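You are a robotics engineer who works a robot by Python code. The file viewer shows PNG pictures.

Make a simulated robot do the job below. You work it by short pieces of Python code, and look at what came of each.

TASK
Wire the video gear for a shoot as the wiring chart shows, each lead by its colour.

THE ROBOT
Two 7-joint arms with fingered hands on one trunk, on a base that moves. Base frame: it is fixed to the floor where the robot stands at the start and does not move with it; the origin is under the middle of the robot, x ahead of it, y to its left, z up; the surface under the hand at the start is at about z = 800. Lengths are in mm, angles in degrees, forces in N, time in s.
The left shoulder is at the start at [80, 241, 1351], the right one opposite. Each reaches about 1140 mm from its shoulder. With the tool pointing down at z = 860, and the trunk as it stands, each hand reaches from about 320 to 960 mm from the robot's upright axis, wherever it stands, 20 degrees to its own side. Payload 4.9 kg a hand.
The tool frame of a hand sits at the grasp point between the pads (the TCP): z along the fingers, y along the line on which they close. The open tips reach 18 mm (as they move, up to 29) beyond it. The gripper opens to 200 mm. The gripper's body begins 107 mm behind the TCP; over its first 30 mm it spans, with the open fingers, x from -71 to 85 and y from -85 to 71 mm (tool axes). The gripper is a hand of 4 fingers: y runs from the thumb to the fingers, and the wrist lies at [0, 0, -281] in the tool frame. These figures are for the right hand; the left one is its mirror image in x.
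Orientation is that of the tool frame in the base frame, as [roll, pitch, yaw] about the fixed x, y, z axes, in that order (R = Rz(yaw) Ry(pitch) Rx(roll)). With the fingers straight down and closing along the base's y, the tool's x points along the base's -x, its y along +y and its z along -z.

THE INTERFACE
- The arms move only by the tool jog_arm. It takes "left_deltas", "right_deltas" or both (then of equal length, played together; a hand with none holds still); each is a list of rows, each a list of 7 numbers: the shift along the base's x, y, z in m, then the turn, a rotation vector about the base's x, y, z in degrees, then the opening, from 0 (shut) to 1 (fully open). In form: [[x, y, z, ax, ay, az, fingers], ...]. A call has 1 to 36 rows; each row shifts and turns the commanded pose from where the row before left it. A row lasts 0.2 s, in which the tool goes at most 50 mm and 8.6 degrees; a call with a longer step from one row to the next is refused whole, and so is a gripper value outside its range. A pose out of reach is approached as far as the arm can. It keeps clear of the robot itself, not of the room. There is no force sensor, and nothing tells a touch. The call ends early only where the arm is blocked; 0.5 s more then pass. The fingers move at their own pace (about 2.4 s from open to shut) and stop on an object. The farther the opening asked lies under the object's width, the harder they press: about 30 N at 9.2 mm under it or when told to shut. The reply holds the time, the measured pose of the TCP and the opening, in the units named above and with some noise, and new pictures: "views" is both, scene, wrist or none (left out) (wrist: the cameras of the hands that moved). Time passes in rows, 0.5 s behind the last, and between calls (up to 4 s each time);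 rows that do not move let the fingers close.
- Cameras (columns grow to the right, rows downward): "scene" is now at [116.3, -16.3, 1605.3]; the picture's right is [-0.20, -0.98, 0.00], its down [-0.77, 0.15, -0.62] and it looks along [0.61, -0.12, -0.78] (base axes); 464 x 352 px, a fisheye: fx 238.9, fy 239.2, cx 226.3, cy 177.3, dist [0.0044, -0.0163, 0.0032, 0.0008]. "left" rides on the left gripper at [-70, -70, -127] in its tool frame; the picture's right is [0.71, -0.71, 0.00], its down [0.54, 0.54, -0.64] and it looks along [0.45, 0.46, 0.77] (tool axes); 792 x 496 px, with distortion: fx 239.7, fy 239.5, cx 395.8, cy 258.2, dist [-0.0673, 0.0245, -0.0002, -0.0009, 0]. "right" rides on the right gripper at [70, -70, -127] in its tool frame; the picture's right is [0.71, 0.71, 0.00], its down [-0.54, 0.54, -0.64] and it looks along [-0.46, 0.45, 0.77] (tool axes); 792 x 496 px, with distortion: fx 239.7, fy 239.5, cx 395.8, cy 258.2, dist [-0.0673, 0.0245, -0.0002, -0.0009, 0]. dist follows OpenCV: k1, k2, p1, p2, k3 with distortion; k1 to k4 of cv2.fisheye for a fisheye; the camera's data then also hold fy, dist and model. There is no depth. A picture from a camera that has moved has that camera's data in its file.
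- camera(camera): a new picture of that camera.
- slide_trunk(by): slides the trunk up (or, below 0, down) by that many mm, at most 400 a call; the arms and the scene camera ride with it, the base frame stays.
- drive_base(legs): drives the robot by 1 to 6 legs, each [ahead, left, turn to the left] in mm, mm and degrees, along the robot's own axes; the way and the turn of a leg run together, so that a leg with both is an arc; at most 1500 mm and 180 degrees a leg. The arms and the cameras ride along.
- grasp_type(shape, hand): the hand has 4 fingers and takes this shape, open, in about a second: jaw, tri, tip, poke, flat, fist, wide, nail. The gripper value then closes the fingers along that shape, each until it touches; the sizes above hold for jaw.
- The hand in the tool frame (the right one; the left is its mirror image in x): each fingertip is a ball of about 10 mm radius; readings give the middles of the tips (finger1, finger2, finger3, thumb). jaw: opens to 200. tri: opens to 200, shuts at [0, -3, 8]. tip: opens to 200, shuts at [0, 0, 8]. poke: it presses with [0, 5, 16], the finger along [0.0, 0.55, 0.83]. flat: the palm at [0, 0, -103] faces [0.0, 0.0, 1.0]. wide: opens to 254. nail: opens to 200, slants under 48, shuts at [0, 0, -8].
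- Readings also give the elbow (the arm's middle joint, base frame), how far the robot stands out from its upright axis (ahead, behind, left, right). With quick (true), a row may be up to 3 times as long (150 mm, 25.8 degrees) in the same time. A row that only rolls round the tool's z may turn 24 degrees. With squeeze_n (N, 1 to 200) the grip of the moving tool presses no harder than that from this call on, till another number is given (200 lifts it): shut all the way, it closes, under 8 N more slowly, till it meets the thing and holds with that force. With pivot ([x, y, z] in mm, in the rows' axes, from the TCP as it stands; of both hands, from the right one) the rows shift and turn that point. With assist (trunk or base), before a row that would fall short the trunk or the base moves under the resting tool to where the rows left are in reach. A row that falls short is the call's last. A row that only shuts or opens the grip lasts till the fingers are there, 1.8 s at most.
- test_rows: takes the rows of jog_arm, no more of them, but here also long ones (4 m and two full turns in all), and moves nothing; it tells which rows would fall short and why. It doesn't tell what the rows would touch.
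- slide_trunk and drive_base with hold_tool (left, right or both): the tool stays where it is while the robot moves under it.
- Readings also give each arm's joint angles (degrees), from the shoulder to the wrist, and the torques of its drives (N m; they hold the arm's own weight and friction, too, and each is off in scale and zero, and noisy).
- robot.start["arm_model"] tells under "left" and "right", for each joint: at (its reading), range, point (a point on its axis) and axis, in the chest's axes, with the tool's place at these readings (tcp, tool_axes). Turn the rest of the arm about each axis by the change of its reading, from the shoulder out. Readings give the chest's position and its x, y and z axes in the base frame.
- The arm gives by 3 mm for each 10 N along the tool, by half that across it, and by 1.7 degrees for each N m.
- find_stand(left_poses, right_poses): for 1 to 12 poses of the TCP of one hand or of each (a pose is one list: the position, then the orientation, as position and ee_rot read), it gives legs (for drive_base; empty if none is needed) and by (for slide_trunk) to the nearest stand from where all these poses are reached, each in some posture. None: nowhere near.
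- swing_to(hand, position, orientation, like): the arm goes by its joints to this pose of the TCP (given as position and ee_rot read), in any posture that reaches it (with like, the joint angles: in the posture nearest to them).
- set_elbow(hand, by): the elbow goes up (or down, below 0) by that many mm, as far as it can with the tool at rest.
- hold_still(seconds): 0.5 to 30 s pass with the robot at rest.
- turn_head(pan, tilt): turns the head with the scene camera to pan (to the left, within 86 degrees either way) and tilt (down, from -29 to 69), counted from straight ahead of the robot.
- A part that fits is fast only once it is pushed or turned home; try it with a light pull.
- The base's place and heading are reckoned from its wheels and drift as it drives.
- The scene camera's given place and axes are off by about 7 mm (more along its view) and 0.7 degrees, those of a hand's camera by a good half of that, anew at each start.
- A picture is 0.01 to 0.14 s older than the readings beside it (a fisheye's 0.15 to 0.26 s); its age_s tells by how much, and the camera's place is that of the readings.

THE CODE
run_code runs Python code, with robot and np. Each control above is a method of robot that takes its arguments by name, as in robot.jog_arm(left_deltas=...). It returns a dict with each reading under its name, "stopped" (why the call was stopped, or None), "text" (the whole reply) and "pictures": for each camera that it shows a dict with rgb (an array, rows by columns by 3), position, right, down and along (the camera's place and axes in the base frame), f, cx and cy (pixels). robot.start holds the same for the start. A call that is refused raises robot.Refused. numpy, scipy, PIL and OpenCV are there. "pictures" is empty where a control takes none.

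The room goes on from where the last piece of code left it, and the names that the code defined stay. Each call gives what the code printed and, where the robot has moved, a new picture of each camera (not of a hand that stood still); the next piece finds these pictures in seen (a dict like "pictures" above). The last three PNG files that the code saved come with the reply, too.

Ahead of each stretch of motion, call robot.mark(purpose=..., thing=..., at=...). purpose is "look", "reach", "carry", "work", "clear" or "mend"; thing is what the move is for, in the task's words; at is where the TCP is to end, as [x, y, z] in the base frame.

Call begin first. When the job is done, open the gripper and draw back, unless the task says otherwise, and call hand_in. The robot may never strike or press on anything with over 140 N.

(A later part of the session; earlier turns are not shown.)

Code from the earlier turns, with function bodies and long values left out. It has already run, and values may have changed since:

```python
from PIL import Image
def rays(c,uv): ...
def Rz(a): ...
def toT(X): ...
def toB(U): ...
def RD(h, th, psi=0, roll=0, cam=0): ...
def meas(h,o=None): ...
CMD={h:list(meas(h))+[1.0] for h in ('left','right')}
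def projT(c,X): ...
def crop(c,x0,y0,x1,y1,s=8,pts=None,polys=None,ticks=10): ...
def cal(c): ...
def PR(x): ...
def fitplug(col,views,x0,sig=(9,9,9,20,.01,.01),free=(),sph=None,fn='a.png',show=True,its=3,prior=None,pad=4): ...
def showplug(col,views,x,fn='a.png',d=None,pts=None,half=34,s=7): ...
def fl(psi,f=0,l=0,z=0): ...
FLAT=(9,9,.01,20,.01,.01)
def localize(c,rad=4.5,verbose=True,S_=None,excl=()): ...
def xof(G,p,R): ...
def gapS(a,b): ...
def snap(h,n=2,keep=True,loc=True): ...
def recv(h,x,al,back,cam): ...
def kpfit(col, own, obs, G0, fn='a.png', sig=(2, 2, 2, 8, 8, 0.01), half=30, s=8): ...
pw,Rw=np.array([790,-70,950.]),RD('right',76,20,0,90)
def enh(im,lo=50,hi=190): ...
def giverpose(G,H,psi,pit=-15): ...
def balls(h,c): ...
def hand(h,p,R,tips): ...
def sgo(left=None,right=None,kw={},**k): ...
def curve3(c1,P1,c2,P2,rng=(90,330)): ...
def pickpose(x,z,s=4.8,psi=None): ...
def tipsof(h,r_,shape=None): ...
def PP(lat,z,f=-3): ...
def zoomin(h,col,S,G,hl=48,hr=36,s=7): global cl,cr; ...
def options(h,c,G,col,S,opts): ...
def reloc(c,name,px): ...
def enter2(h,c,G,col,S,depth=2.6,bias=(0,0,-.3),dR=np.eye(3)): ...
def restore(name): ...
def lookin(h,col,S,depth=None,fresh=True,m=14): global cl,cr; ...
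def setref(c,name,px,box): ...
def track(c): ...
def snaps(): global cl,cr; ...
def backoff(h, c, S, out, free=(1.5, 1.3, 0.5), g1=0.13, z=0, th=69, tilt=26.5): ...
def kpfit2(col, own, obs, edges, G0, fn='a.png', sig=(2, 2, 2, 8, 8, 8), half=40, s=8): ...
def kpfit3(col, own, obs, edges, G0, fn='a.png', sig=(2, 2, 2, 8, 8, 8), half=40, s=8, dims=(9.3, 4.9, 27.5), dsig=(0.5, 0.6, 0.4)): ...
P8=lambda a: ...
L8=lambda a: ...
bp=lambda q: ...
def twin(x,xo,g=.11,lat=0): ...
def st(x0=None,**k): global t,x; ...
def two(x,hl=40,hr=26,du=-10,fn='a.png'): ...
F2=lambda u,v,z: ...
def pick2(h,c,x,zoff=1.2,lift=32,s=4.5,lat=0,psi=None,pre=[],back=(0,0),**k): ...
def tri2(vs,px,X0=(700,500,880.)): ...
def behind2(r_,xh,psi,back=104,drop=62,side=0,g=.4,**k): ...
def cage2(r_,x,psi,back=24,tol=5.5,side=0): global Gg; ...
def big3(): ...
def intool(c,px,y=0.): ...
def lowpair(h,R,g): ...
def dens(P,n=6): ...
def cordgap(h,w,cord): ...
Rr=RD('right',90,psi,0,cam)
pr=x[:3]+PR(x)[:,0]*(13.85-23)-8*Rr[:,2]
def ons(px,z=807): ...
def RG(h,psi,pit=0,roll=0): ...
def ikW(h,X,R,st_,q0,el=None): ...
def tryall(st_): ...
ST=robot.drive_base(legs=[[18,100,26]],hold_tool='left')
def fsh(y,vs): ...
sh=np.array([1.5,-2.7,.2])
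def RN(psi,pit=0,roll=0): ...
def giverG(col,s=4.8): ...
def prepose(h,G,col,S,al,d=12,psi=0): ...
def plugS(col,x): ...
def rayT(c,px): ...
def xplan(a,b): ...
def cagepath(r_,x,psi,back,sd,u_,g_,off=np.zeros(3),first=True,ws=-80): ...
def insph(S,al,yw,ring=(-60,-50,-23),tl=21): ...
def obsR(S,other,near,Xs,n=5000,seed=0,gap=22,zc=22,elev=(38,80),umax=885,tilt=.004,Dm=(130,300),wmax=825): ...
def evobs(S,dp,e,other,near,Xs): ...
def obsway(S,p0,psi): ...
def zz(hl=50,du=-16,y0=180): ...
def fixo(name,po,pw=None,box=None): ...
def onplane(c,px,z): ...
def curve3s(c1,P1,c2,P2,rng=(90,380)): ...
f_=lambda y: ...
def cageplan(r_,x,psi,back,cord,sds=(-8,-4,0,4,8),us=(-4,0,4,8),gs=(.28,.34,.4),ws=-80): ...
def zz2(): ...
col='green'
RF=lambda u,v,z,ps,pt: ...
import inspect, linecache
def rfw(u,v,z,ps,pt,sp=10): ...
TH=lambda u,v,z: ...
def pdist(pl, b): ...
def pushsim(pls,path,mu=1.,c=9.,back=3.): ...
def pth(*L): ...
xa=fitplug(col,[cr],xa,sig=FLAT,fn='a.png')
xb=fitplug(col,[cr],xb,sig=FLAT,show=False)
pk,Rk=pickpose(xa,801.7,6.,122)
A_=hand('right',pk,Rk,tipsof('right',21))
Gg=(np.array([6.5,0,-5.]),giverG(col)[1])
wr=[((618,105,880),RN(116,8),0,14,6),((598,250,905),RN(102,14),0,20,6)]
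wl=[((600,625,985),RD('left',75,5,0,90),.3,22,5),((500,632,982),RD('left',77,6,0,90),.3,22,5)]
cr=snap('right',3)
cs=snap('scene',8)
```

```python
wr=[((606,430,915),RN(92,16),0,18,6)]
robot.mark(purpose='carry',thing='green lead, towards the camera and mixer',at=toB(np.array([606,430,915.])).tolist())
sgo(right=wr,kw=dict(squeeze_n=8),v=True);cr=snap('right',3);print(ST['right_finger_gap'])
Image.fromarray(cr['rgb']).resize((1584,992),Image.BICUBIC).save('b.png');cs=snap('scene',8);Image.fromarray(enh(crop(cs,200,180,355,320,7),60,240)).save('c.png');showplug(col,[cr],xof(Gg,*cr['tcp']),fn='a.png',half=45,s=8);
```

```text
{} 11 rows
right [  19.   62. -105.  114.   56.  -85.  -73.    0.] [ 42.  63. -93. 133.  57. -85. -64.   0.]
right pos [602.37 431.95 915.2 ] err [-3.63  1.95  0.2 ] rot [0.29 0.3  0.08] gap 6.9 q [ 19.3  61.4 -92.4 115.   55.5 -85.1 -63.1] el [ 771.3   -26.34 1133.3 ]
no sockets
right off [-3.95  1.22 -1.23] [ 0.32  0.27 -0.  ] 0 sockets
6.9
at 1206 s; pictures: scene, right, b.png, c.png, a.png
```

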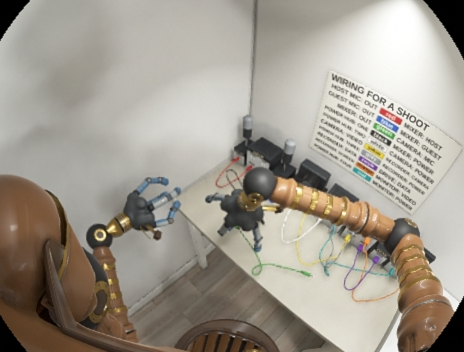

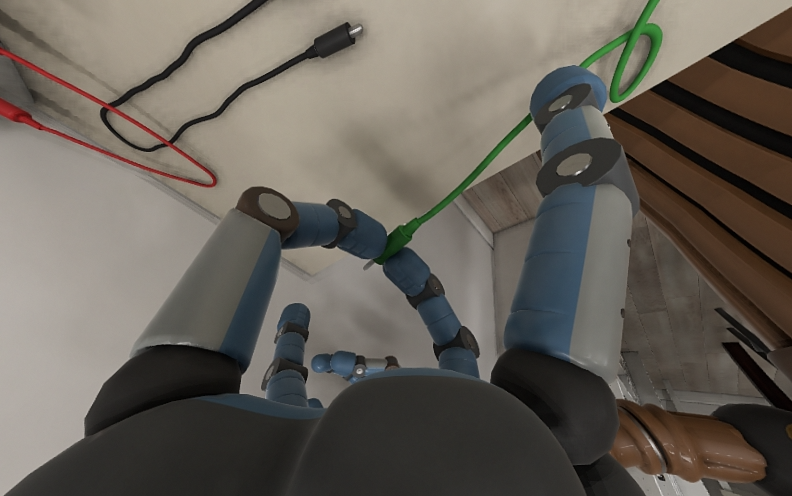

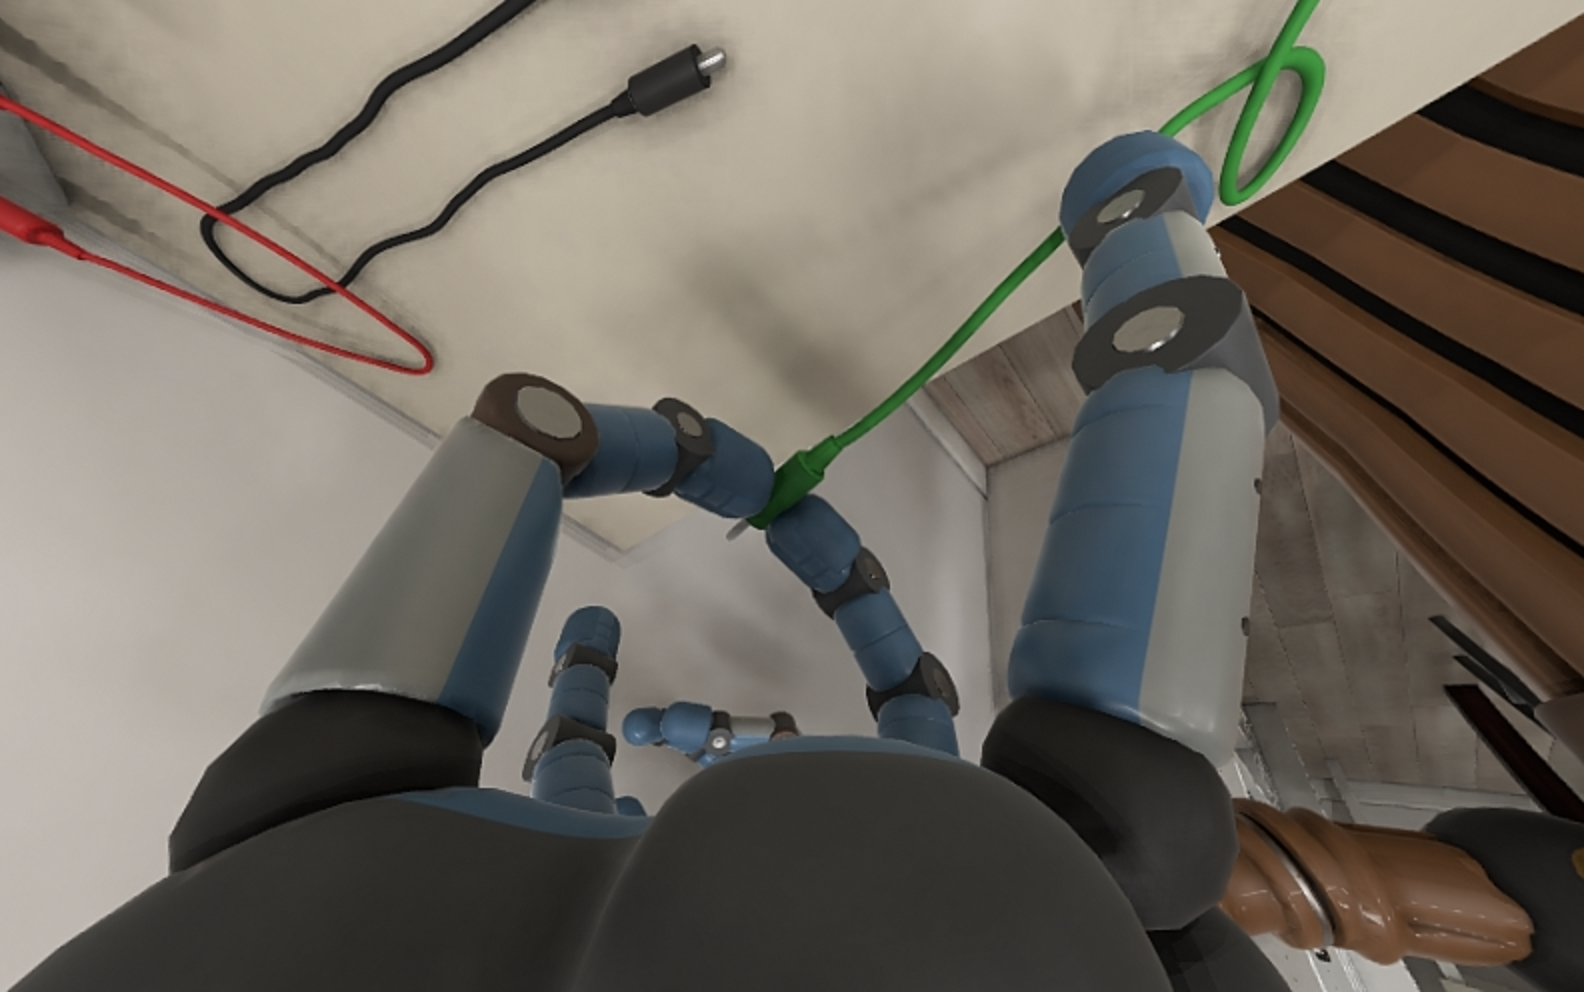

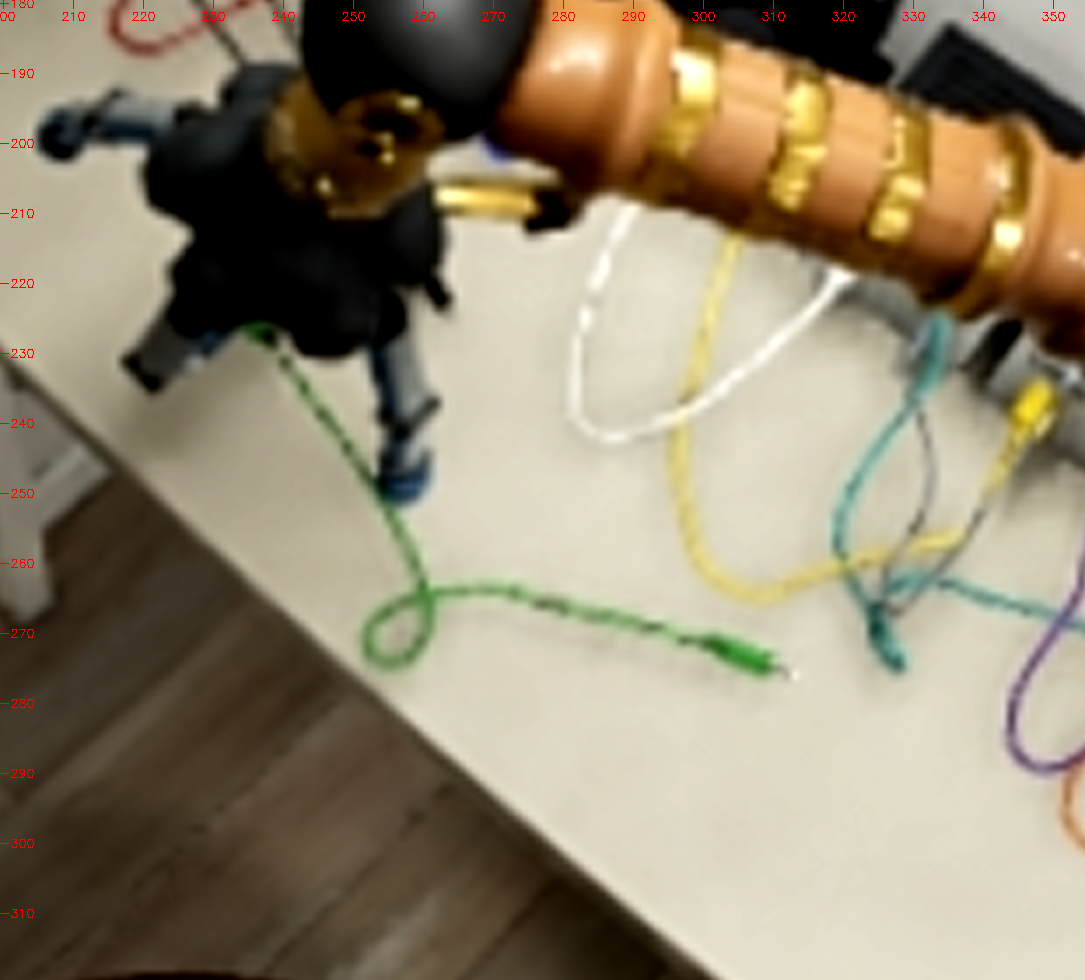

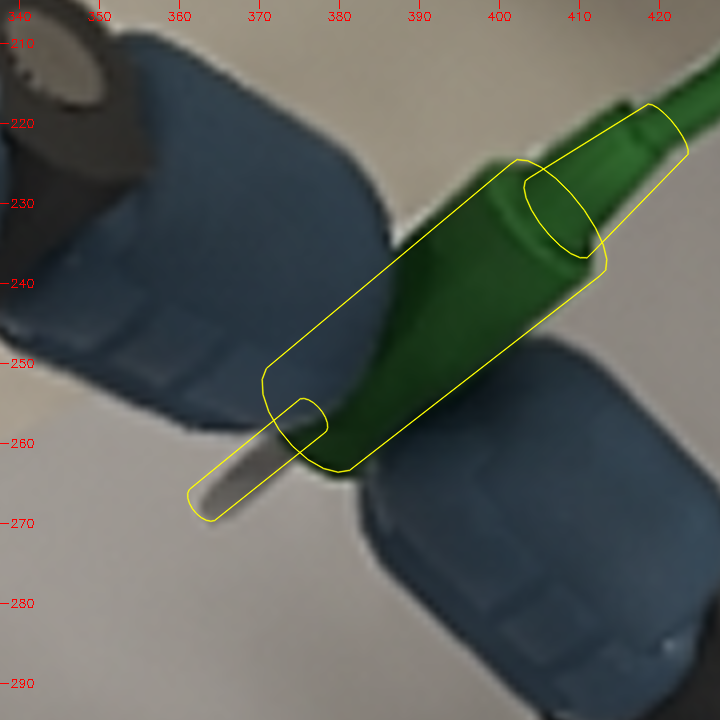

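```python
print(onplane(cs,(305.5,273),807).round(),onplane(cs,(300,271),807).round())
wr=[((622,540,912),RN(80,16),0,18,6),((655,598,912),RN(66,16),0,16,6)]
robot.mark(purpose='carry',thing='green lead, towards the camera and mixer',at=toB(np.array([655,598,912.])).tolist())
sgo(right=wr,kw=dict(squeeze_n=8),v=True);cr=snap('right',3);print(ST['right_finger_gap'])
Image.fromarray(cr['rgb']).resize((1584,992),Image.BICUBIC).save('b.png');cs=snap('scene',8);Image.fromarray(enh(crop(cs,170,150,325,290,7),60,240)).save('c.png');showplug(col,[cr],xof(Gg,*cr['tcp']),fn='a.png',half=45,s=8);
```

```text
[686. 141.] [679. 161.]
{} 12 rows
right [ -5.  59. -91.  83.  47. -88. -63.   0.] [ 18.  61. -74. 112.  55. -86. -51.   0.]
right pos [652.69 599.47 912.6 ] err [-2.31  1.47  0.6 ] rot [ 0.35  0.05 -0.14] gap 6.9 q [ -3.4  64.2 -80.8  84.5  52.  -83.9 -46.1] el [ 722.58  124.78 1159.6 ]
no sockets
right off [-3.11  1.17 -0.9 ] [ 0.36  0.04 -0.12] 0 sockets
6.9
at 1210 s; pictures: scene, right, b.png, c.png, a.png
```

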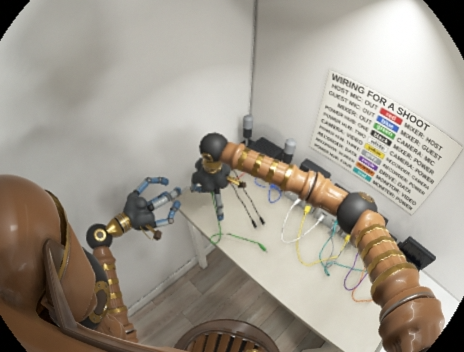

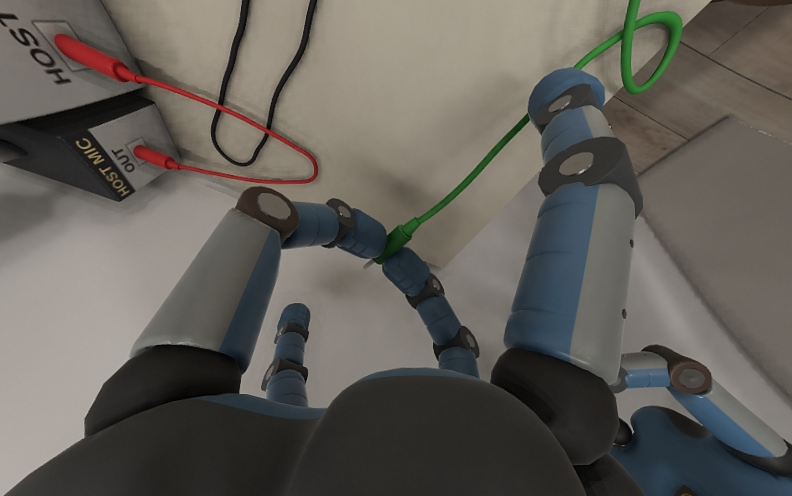

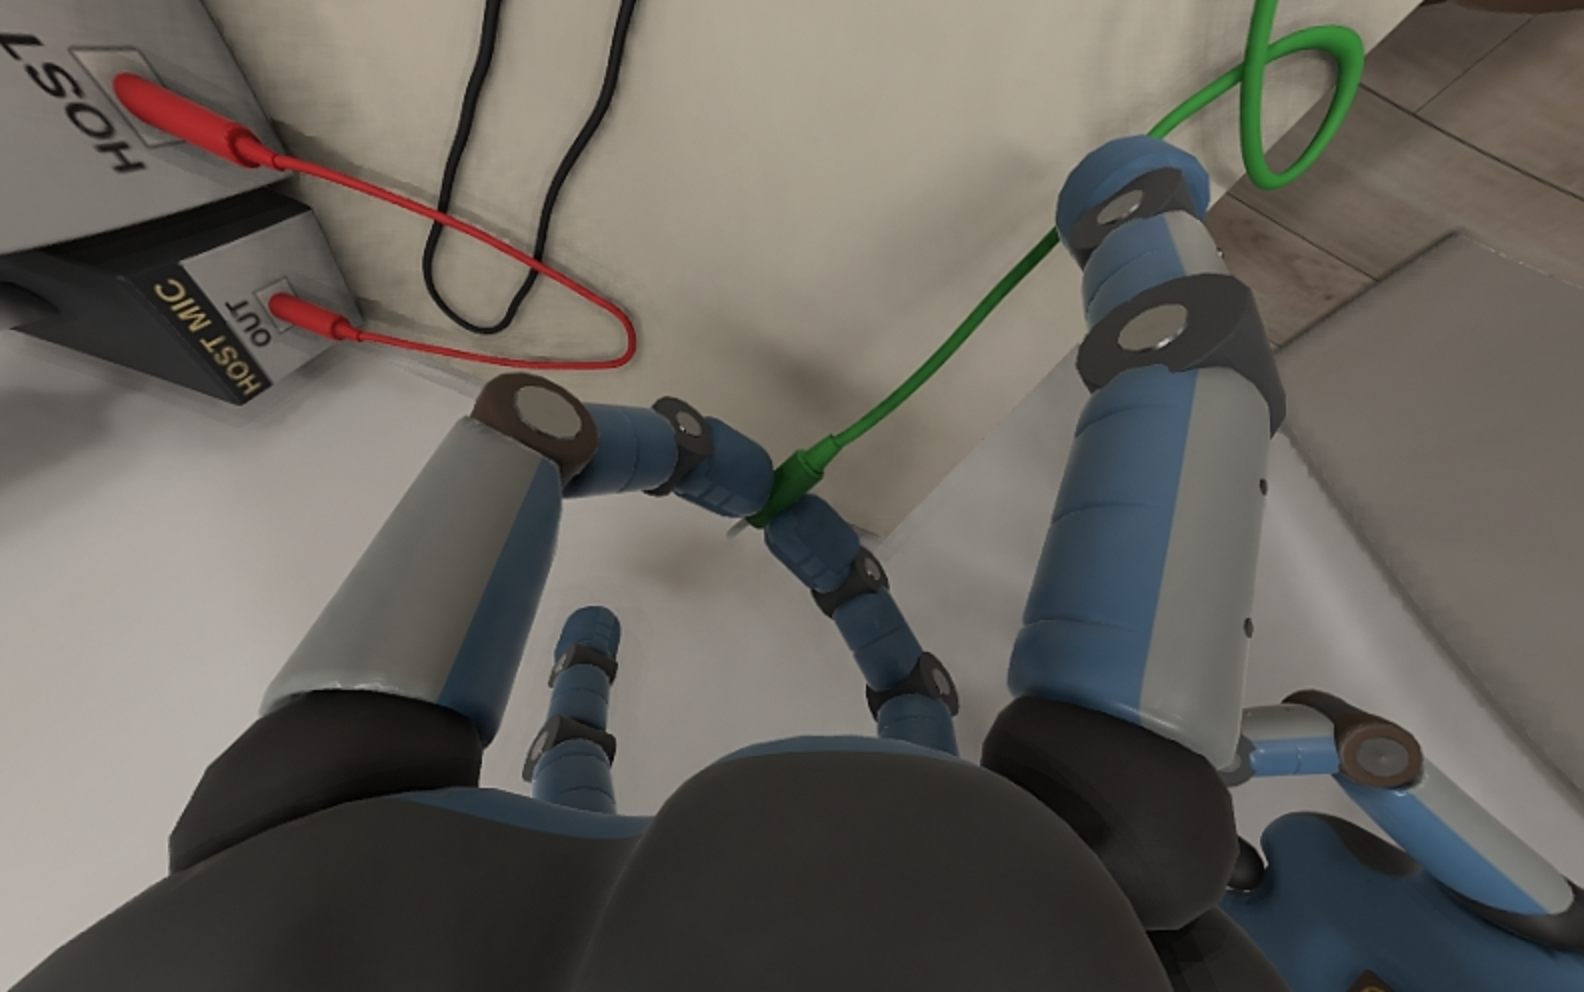

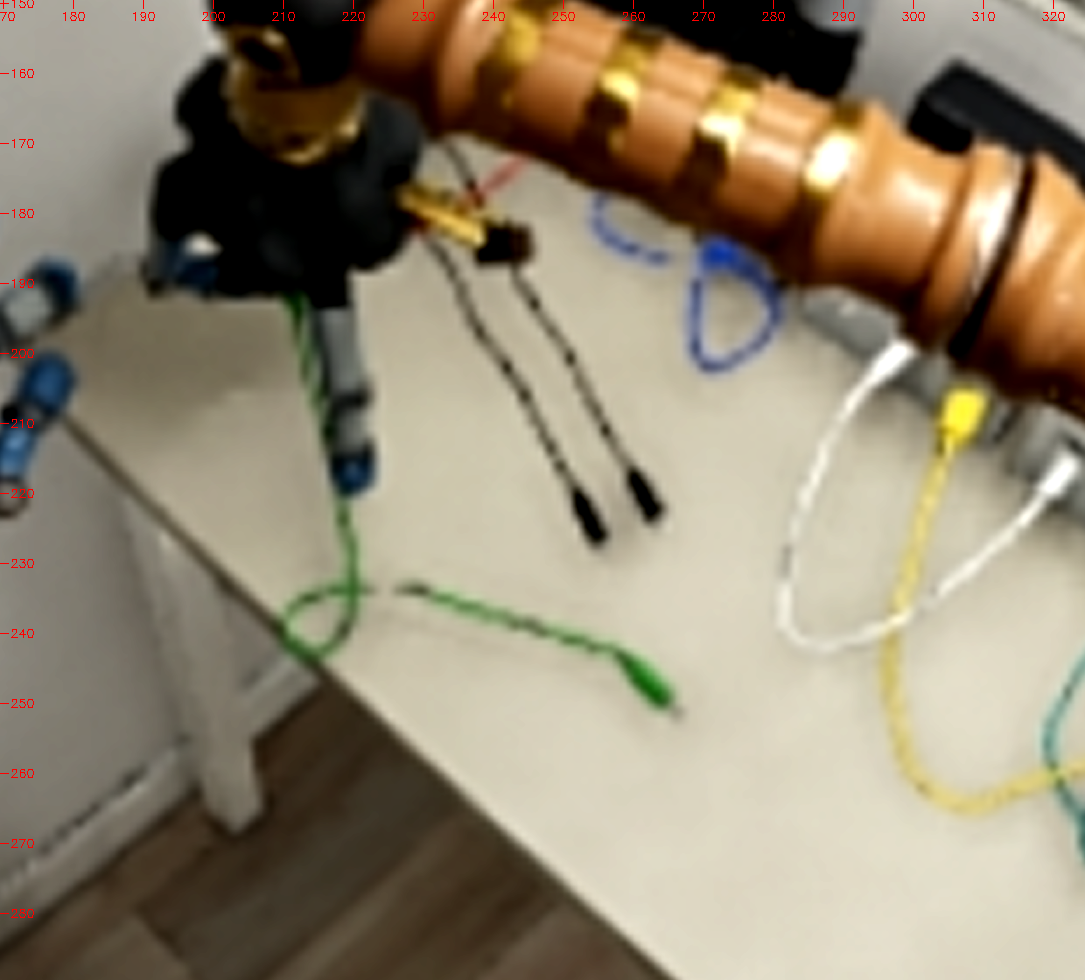

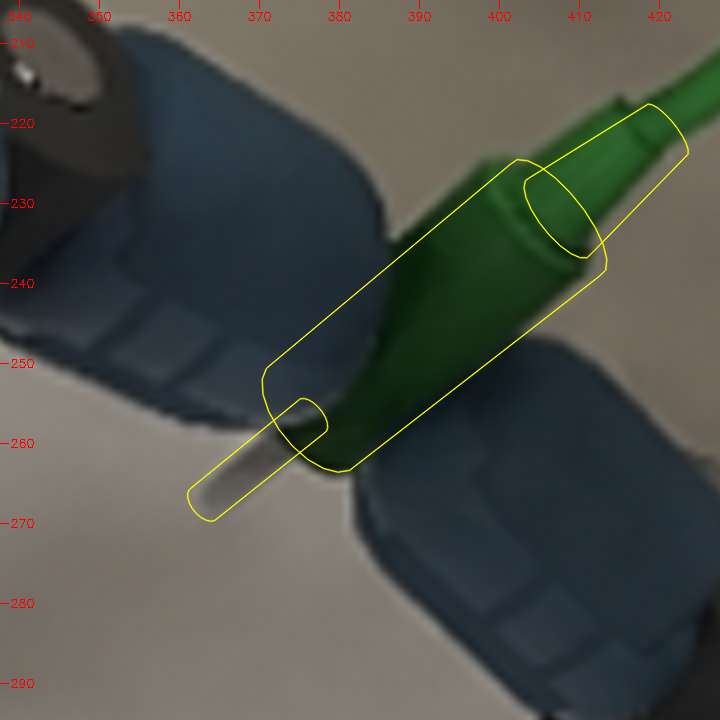

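```python
print(onplane(cs,(261.5,246.5),807).round(),onplane(cs,(257.5,242.5),807).round())
H=np.array([768,470,1003.]);psi=8;Gg=(np.array([6.,0,-5.]),giverG(col)[1]);pg,Rg=giverpose(Gg,H,psi);print(pg)
wr=[((695,560,950),RN(44,10),0,18,7),((738,505,995),RN(20,-4),0,18,7),(pg,Rg,0,13,7)]
robot.mark(purpose='carry',thing='green plug, to the other hand',at=toB(pg).tolist())
sgo(right=wr,kw=dict(squeeze_n=8),v=True);cr=snap('right',3);cl=snap('left',3);print(ST['right_finger_gap']);xh=xof(Gg,*cr['tcp']);print(xh)
Image.fromarray(np.vstack([cr['rgb'],cl['rgb']])).resize((1188,1488),Image.BICUBIC).save('b.png');cs=snap('scene',8);Image.fromarray(enh(crop(cs,170,150,325,290,7),60,240)).save('c.png');showplug(col,[cr],xh,fn='a.png',half=45,s=8);
```

```text
[659. 330.] [661. 352.]
[772.46 470.63 996.62]
{} 13 rows
right [  -3.   62.  -78.   71.   52. -113.  -43.    0.] [  1.  64. -54.  84.  65. -87. -13.   0.]
right pos [768.29 469.6  995.3 ] err [-4.17 -1.03 -1.32] rot [ 0.29  0.04 -0.08] gap 6.7 q [   5.8   69.7  -70.8   72.7   79.3 -103.4   -8.7] el [ 773.8    73.86 1207.6 ]
right off [-4.11 -0.55 -1.55] [ 0.25 -0.04 -0.05] 2 sockets
left off [ 1.77  3.2  -1.14] [-0.27  0.06 -0.19] 2 sockets
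6.7
[ 763.89  469.43 1001.45    8.01  -14.93    0.25]
at 1214 s; pictures: scene, right, b.png, c.png, a.png
```

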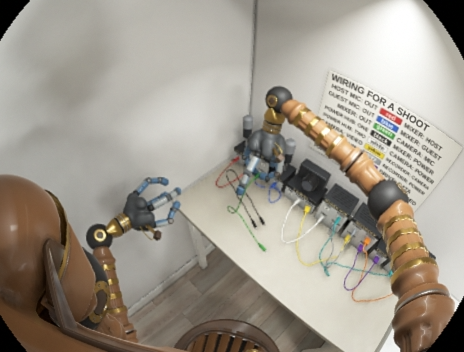

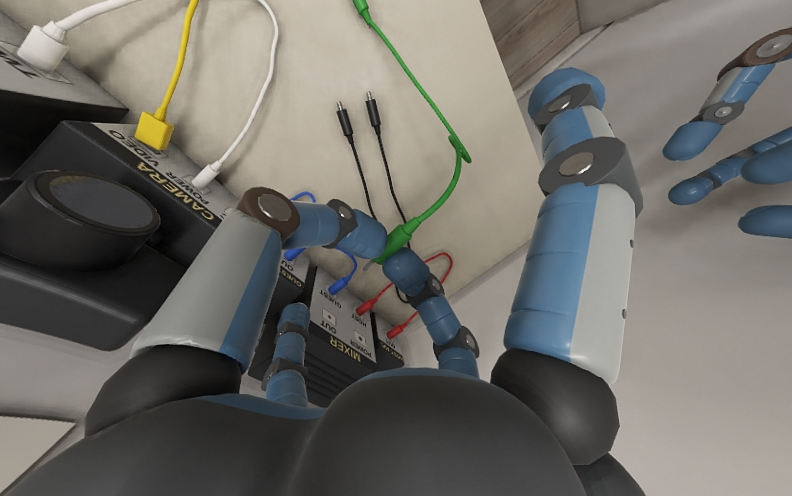

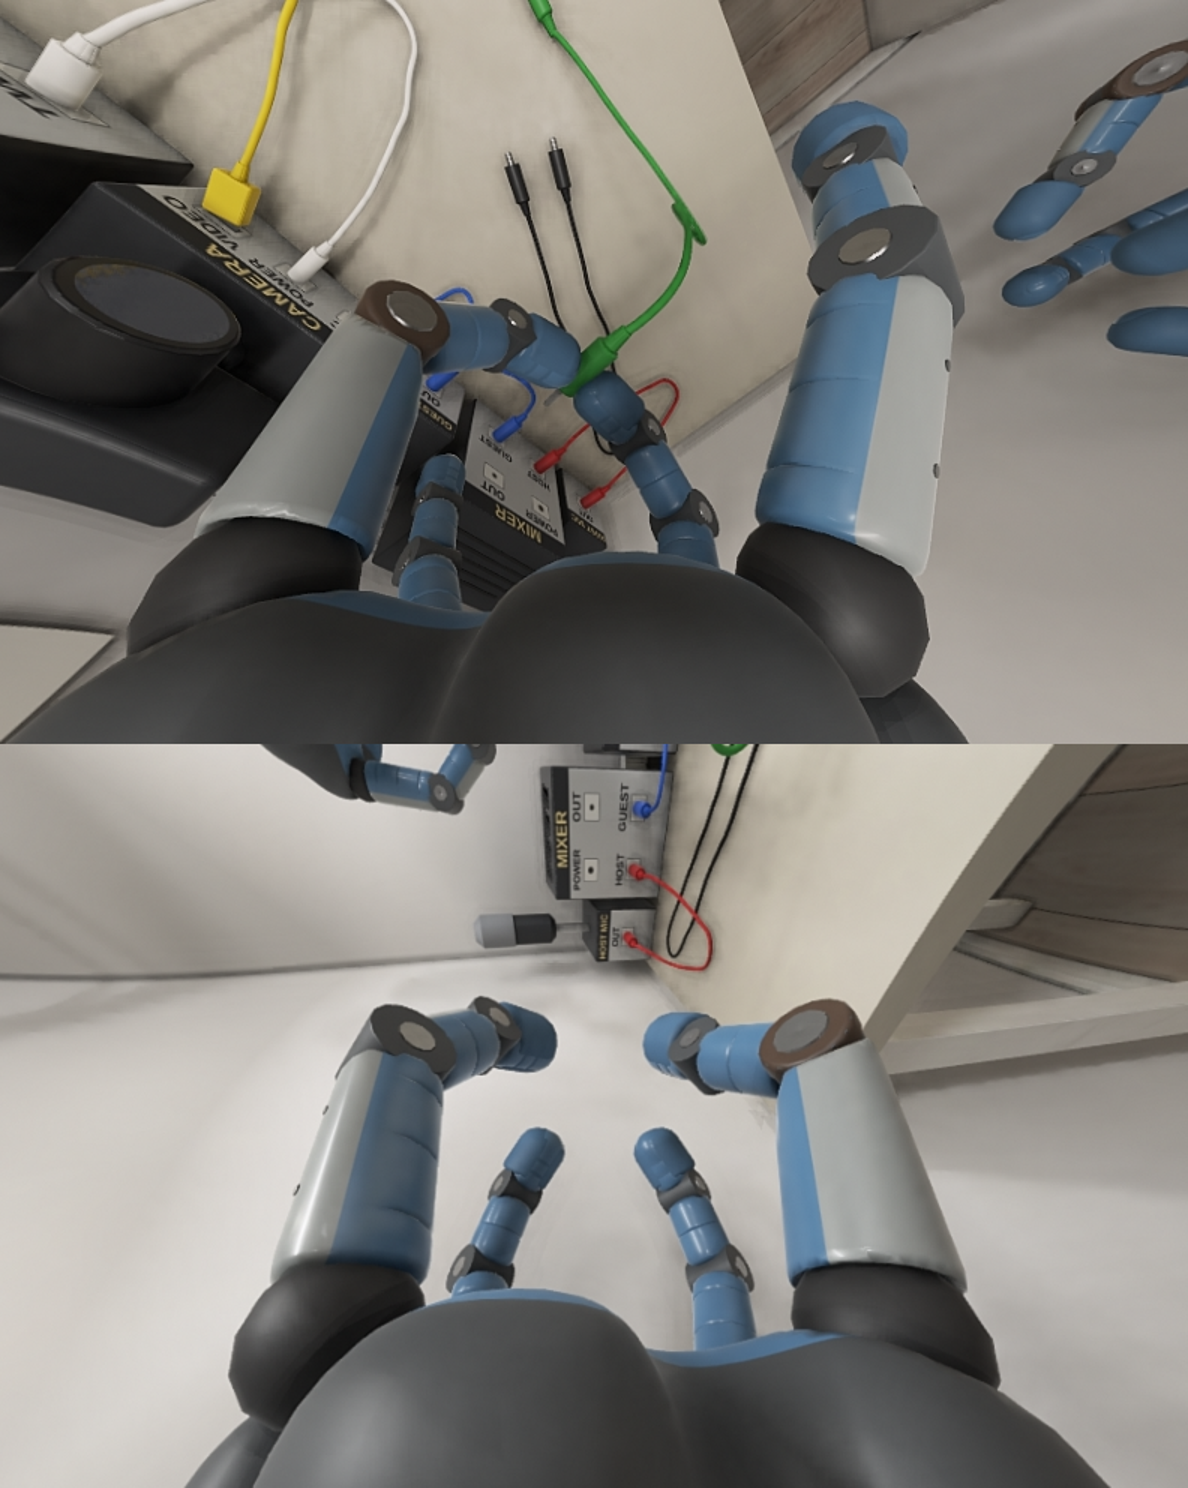

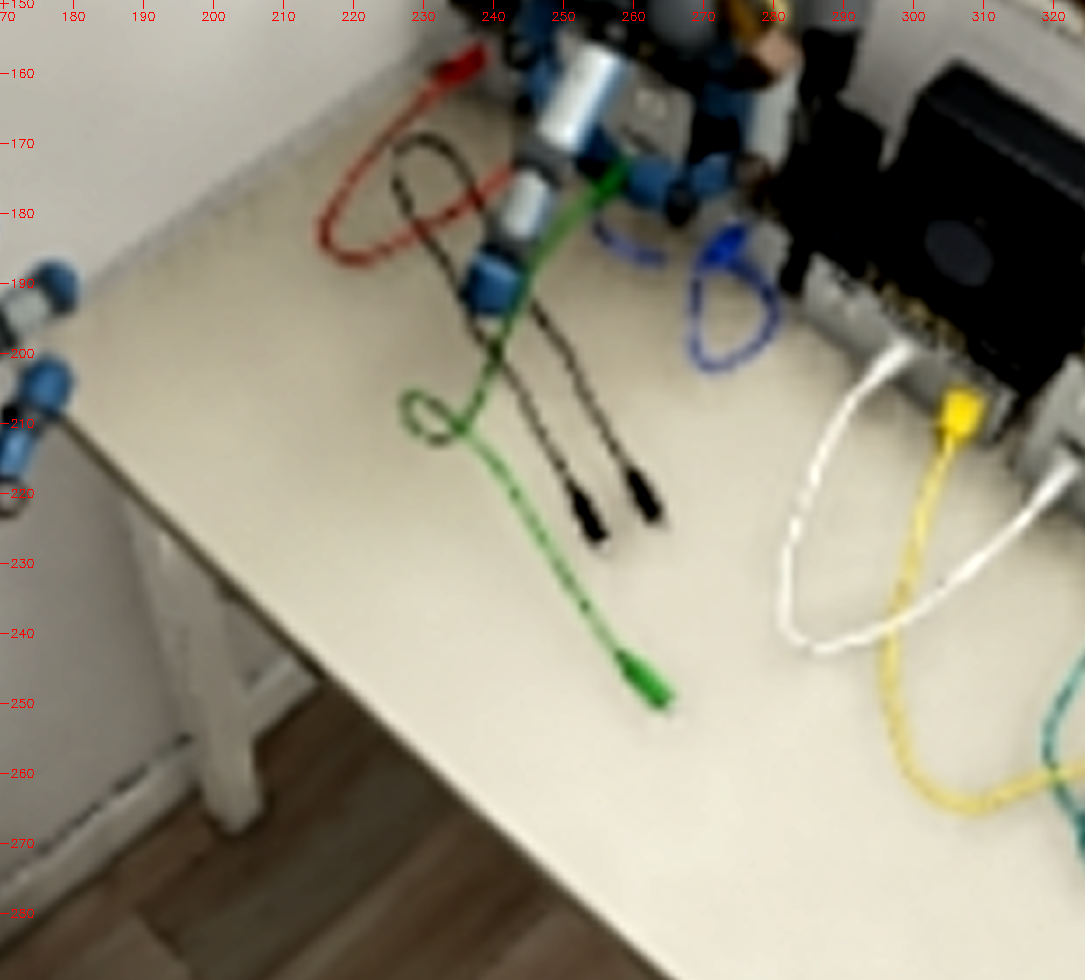

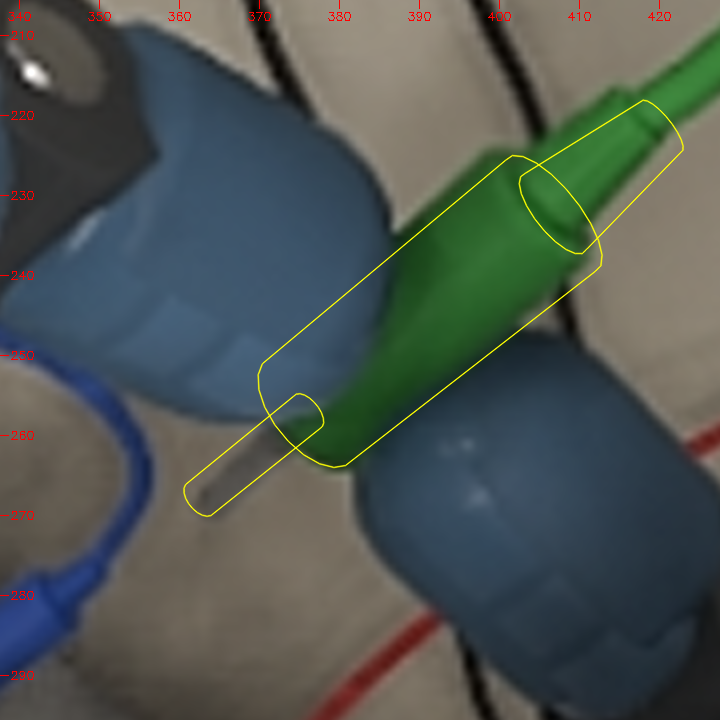

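```python
PRr=[(418,221),(432,210),(447,193),(457,176),(460,160),(456,145),(451,132),(435,108),(415,80),(392,50),(371,26)]
PSs=[(254,177),(249,182),(245.5,188),(243,194),(240.5,200),(238,206),(235.5,211),(240,216),(245,224),(251,233),(257.5,242.5)]
try:
    Y=curve3(cr,PRr,cs,PSs,rng=(90,420));print(Y.round())
except Exception as e: print(e)
```

```text
'tcp'
at 1214 s; pictures: none, as the robot has not moved
```

```python
def curveS(c1,P1,c2,P2,rng=(90,420),sh=(0,0)):
    c1=cal(c1);P2=np.array(P2,float)+sh;Q=np.concatenate([np.linspace(a,b,30) for a,b in zip(P2[:-1],P2[1:])]);o_=toT(c1['position']);out=[]
    for px in P1:
        d=toT(rays(c1,np.array([px],float)))[0];d=d/np.linalg.norm(d);X=o_+np.arange(*rng,.5)[:,None]*d;e=np.linalg.norm(projT(c2,X)[:,None]-Q[None],axis=2).min(1);e=np.nan_to_num(e,nan=999);i=e.argmin();out.append(np.r_[X[i],e[i]])
    return np.array(out)
tw=onplane(cr,(371,26),807);print(tw,projT(cs,np.array([tw,xh[:3]-25*PR(xh)[:,0]])))
sh=projT(cs,np.array([tw]))[0]-[257.5,242.5];Y=curveS(cr,PRr,cs,PSs,sh=sh);print(Y.round())
pr,Rr=recv('left',np.r_[H,psi,-15,0],15,20.5,90);pw=pr-108*Rr[:,2]+fl(psi,0,35,-55);Rw=RD('left',76,psi,0,90);print(pw,hand('left',pw,Rw,tipsof('left',50,'jaw'))[[0,18,36,54],:3].round())
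```

```text
Traceback (most recent call last):
  File "code657", line 6, in <module>
    tw=onplane(cr,(371,26),807);print(tw,projT(cs,np.array([tw,xh[:3]-25*PR(xh)[:,0]])))
                                                  ~~~~~~~~^^^^^^^^^^^^^^^^^^^^^^^^^^^^
ValueError: setting an array element with a sequence. The requested array has an inhomogeneous shape after 1 dimensions. The detected shape was (2,) + inhomogeneous part.
at 1214 s; pictures: none, as the robot has not moved
```

```python
tw=np.r_[onplane(cr,(371,26),807),807];print(tw,projT(cs,np.array([tw,xh[:3]-25*PR(xh)[:,0]])))
sh=projT(cs,np.array([tw]))[0]-[257.5,242.5];Y=curveS(cr,PRr,cs,PSs,sh=sh);print(Y.round())
pr,Rr=recv('left',np.r_[H,psi,-15,0],15,20.5,90);pw=pr-108*Rr[:,2]+fl(psi,0,35,-55);Rw=RD('left',76,psi,0,90);print(pw,hand('left',pw,Rw,tipsof('left',50,'jaw'))[[0,18,36,54],:3].round())
```

```text
[654.03 350.55 807.  ] [[256.34 244.1 ]
 [253.16 179.3 ]]
[[742. 491. 954.   0.]
 [728. 481. 976.   0.]
 [714. 473. 986.   0.]
 [702. 470. 980.   0.]
 [691. 468. 966.   0.]
 [677. 470. 930.   0.]
 [661. 471. 882.   0.]
 [660. 445. 872.   0.]
 [657. 415. 853.   0.]
 [655. 381. 830.   0.]
 [654. 351. 807.   0.]]
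[641.9  487.62 949.72] [[663. 455. 982.]
 [653. 525. 982.]
 [636. 523. 913.]
 [646. 453. 913.]]
at 1214 s; pictures: none, as the robot has not moved
```

```python
pw=pr-108*Rr[:,2]+fl(psi,-6,12,-52)
wl=[((560,545,955),RD('left',76,7,0,90),.36,24,6),(pw,Rw,.4,20,6)]
C0=dens(np.r_[[[740,466,996],[714,468,988],[700,468,975],[688,468,955],[675,470,920],[661,471,882],[650,500,890],[660,445,872],[654,351,807]]]);print(cordgap('left',wl,C0))
robot.mark(purpose='reach',thing='green plug, from the other hand',at=toB(pw).tolist())
sgo(left=wl,hands=7,v=True);C=snaps();xh=xof(Gg,*cr['tcp'])
showplug(col,[cr,cl],xh,'a.png',half=40,s=8)
Image.fromarray(enh(crop(cal(cr),300,0,600,300,4),10,200)).save('b.png')
Image.fromarray(enh(crop(cal(cl),250,0,700,300,3),10,230)).save('c.png')
```

```text
[(154, 154, 54), (134, 134, 54), (115, 115, 54), (97, 97, 54), (80, 80, 54), (66, 66, 54), (56, 56, 54), (49, 49, 54), (43, 43, 54), (29, 29, 36), (19, 19, 36)]
{'b:hands': (17.6, 9, 3, 0)} 11 rows
left [  3. -32.  -1. 135.  33. -67. -17.   0.] [ 39. -25.  22. 138.  73. -36.  12.   0.]
left pos [639.8 466.  953. ] err [0.64 1.99 0.28] rot [-0.16 -0.08  0.12] gap 80.0 q [ 10.2 -31.5  -4.9 137.8  36.7 -38.2   6.2] el [ 22.14 212.07 945.7 ]
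left off [0.98 1.6  0.37] [-0.18 -0.06  0.11] 3 sockets
right off [-4.05 -0.89 -1.58] [ 0.27 -0.09  0.02] 2 sockets
at 1218 s; pictures: scene, left, a.png, b.png, c.png
```

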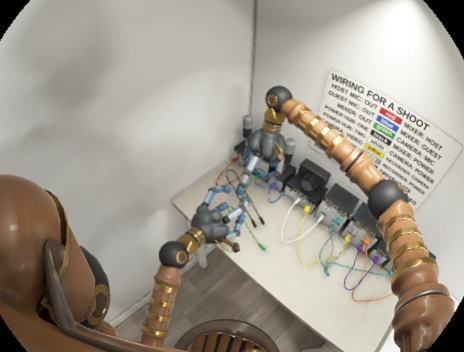

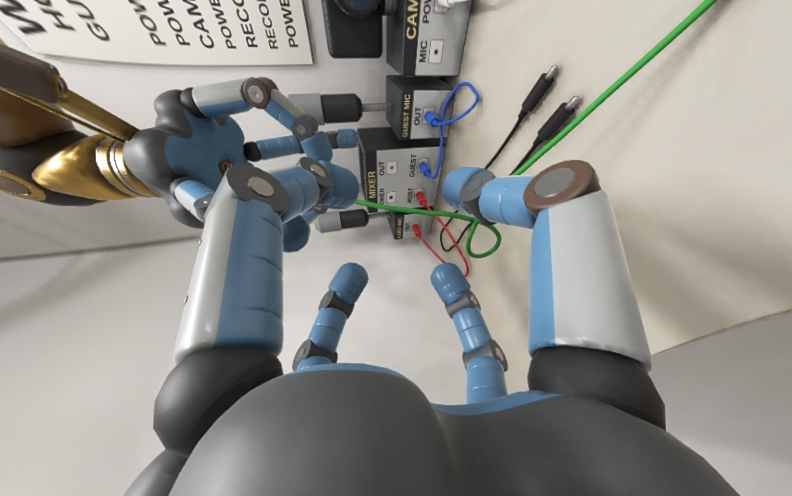

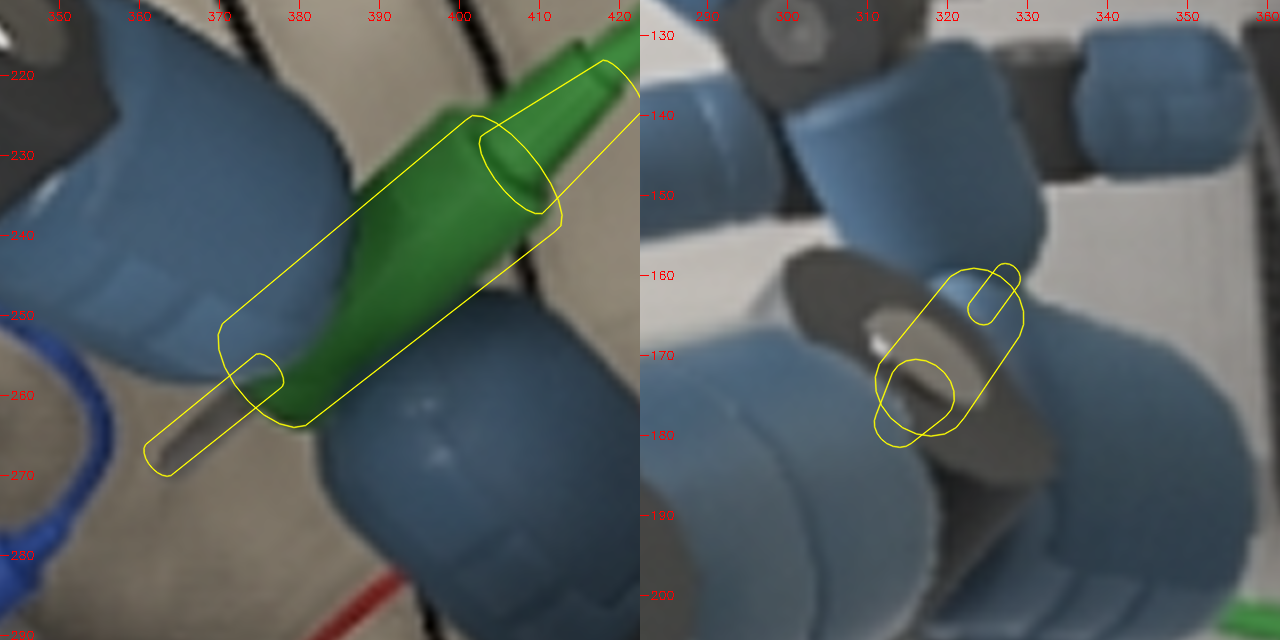

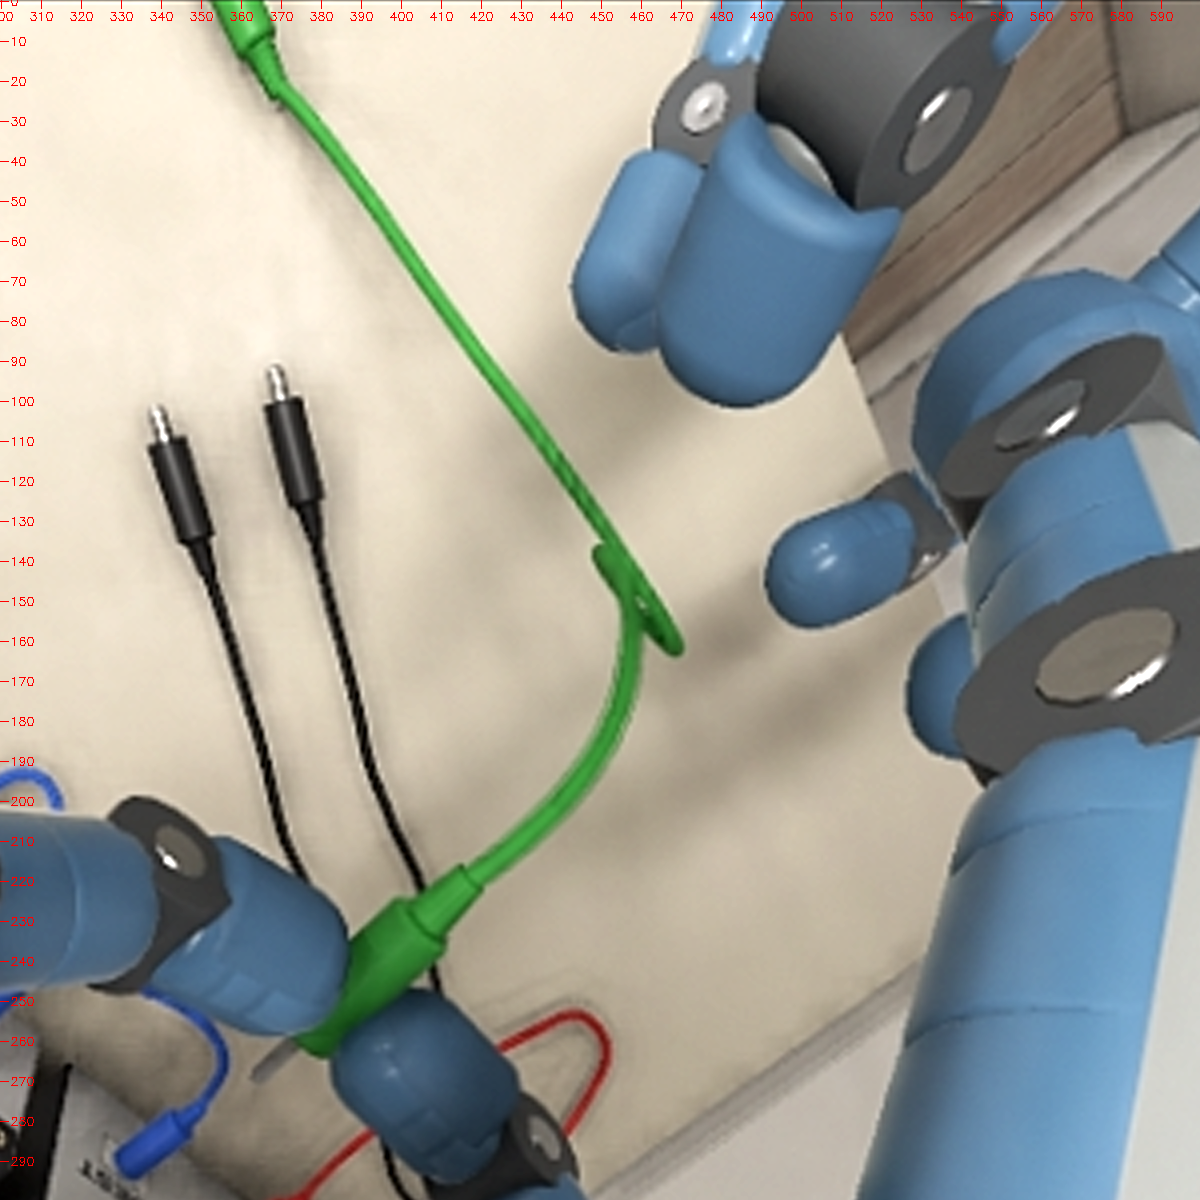

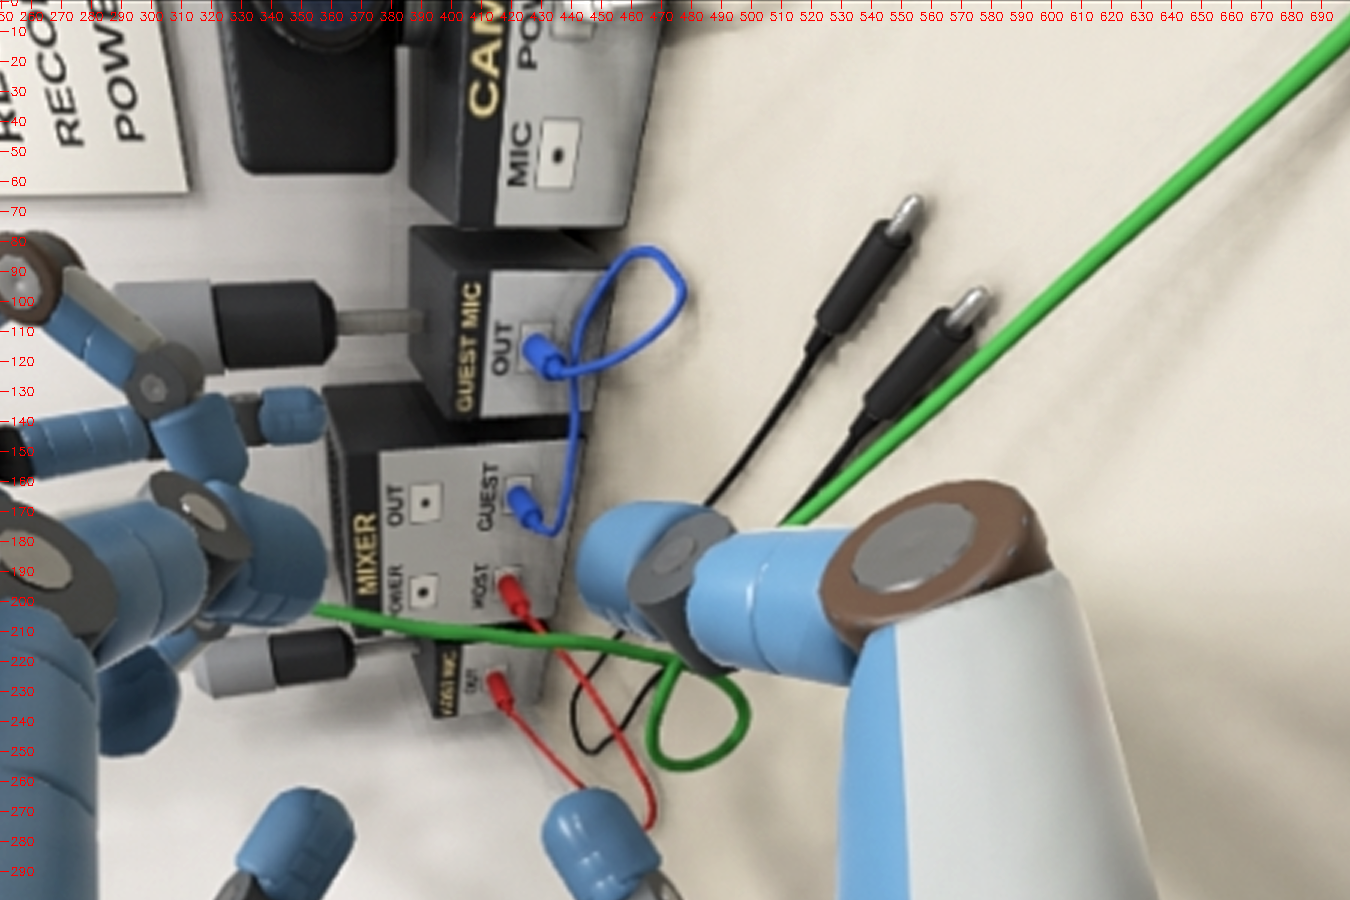

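```python
PRr=[(432,211),(441,202),(447,193),(453,183),(457,172),(458,160),(456,148)]
PLl=[(318,185),(335,197),(355,203),(380,208),(410,211),(440,214),(475,219),(492,226)]
Y=curve3(cr,PRr,cl,PLl,rng=(90,300));print(np.c_[(Y[:,:3]-xh[:3])@Rz(psi),Y[:,3]].round(1))
obs=[(cr,(-14,0,0),(405,230.3),.6),(cr,(-25,0,0),(417.3,219.7),.6),(cr,(14,0,0),(376.5,258),1.2),(cr,(27.5,0,0),(363,268.8),1.)]
x,Gg=kpfit(col,cr,obs,Gg,sig=(3,1.,1.5,8,10,.01),half=40,s=8,fn='b.png');print((balls('right',cr)[[1,3]]-x[:3])@PR(x))
```

```text
[[-33.2   2.5   2.9   0.1]
 [-41.    6.3  -4.5   0.1]
 [-47.7   6.7  -8.3   0. ]
 [-54.8   5.9 -10.6   0.3]
 [-61.4   3.6 -12.8   0. ]
 [-72.1   9.  -38.2   0. ]
 [-82.2  10.7 -62.7   0.2]]
res [-0.1   0.4   0.06 -0.11 -0.19 -0.16  0.12  0.04] plug [ 751.38  468.16 1000.06    9.57  -10.83    0.26] 
 in hand: centre [17.8   0.84 -0.47] axis [-99.72   2.58  -7.03] pin end [-10.12   1.57  -2.44] | pin at [778.5  472.74 994.8 ]
[[ 18.89  12.14   7.5 ]
 [ 18.33 -13.45   6.07]]
at 1218 s; pictures: b.png
```

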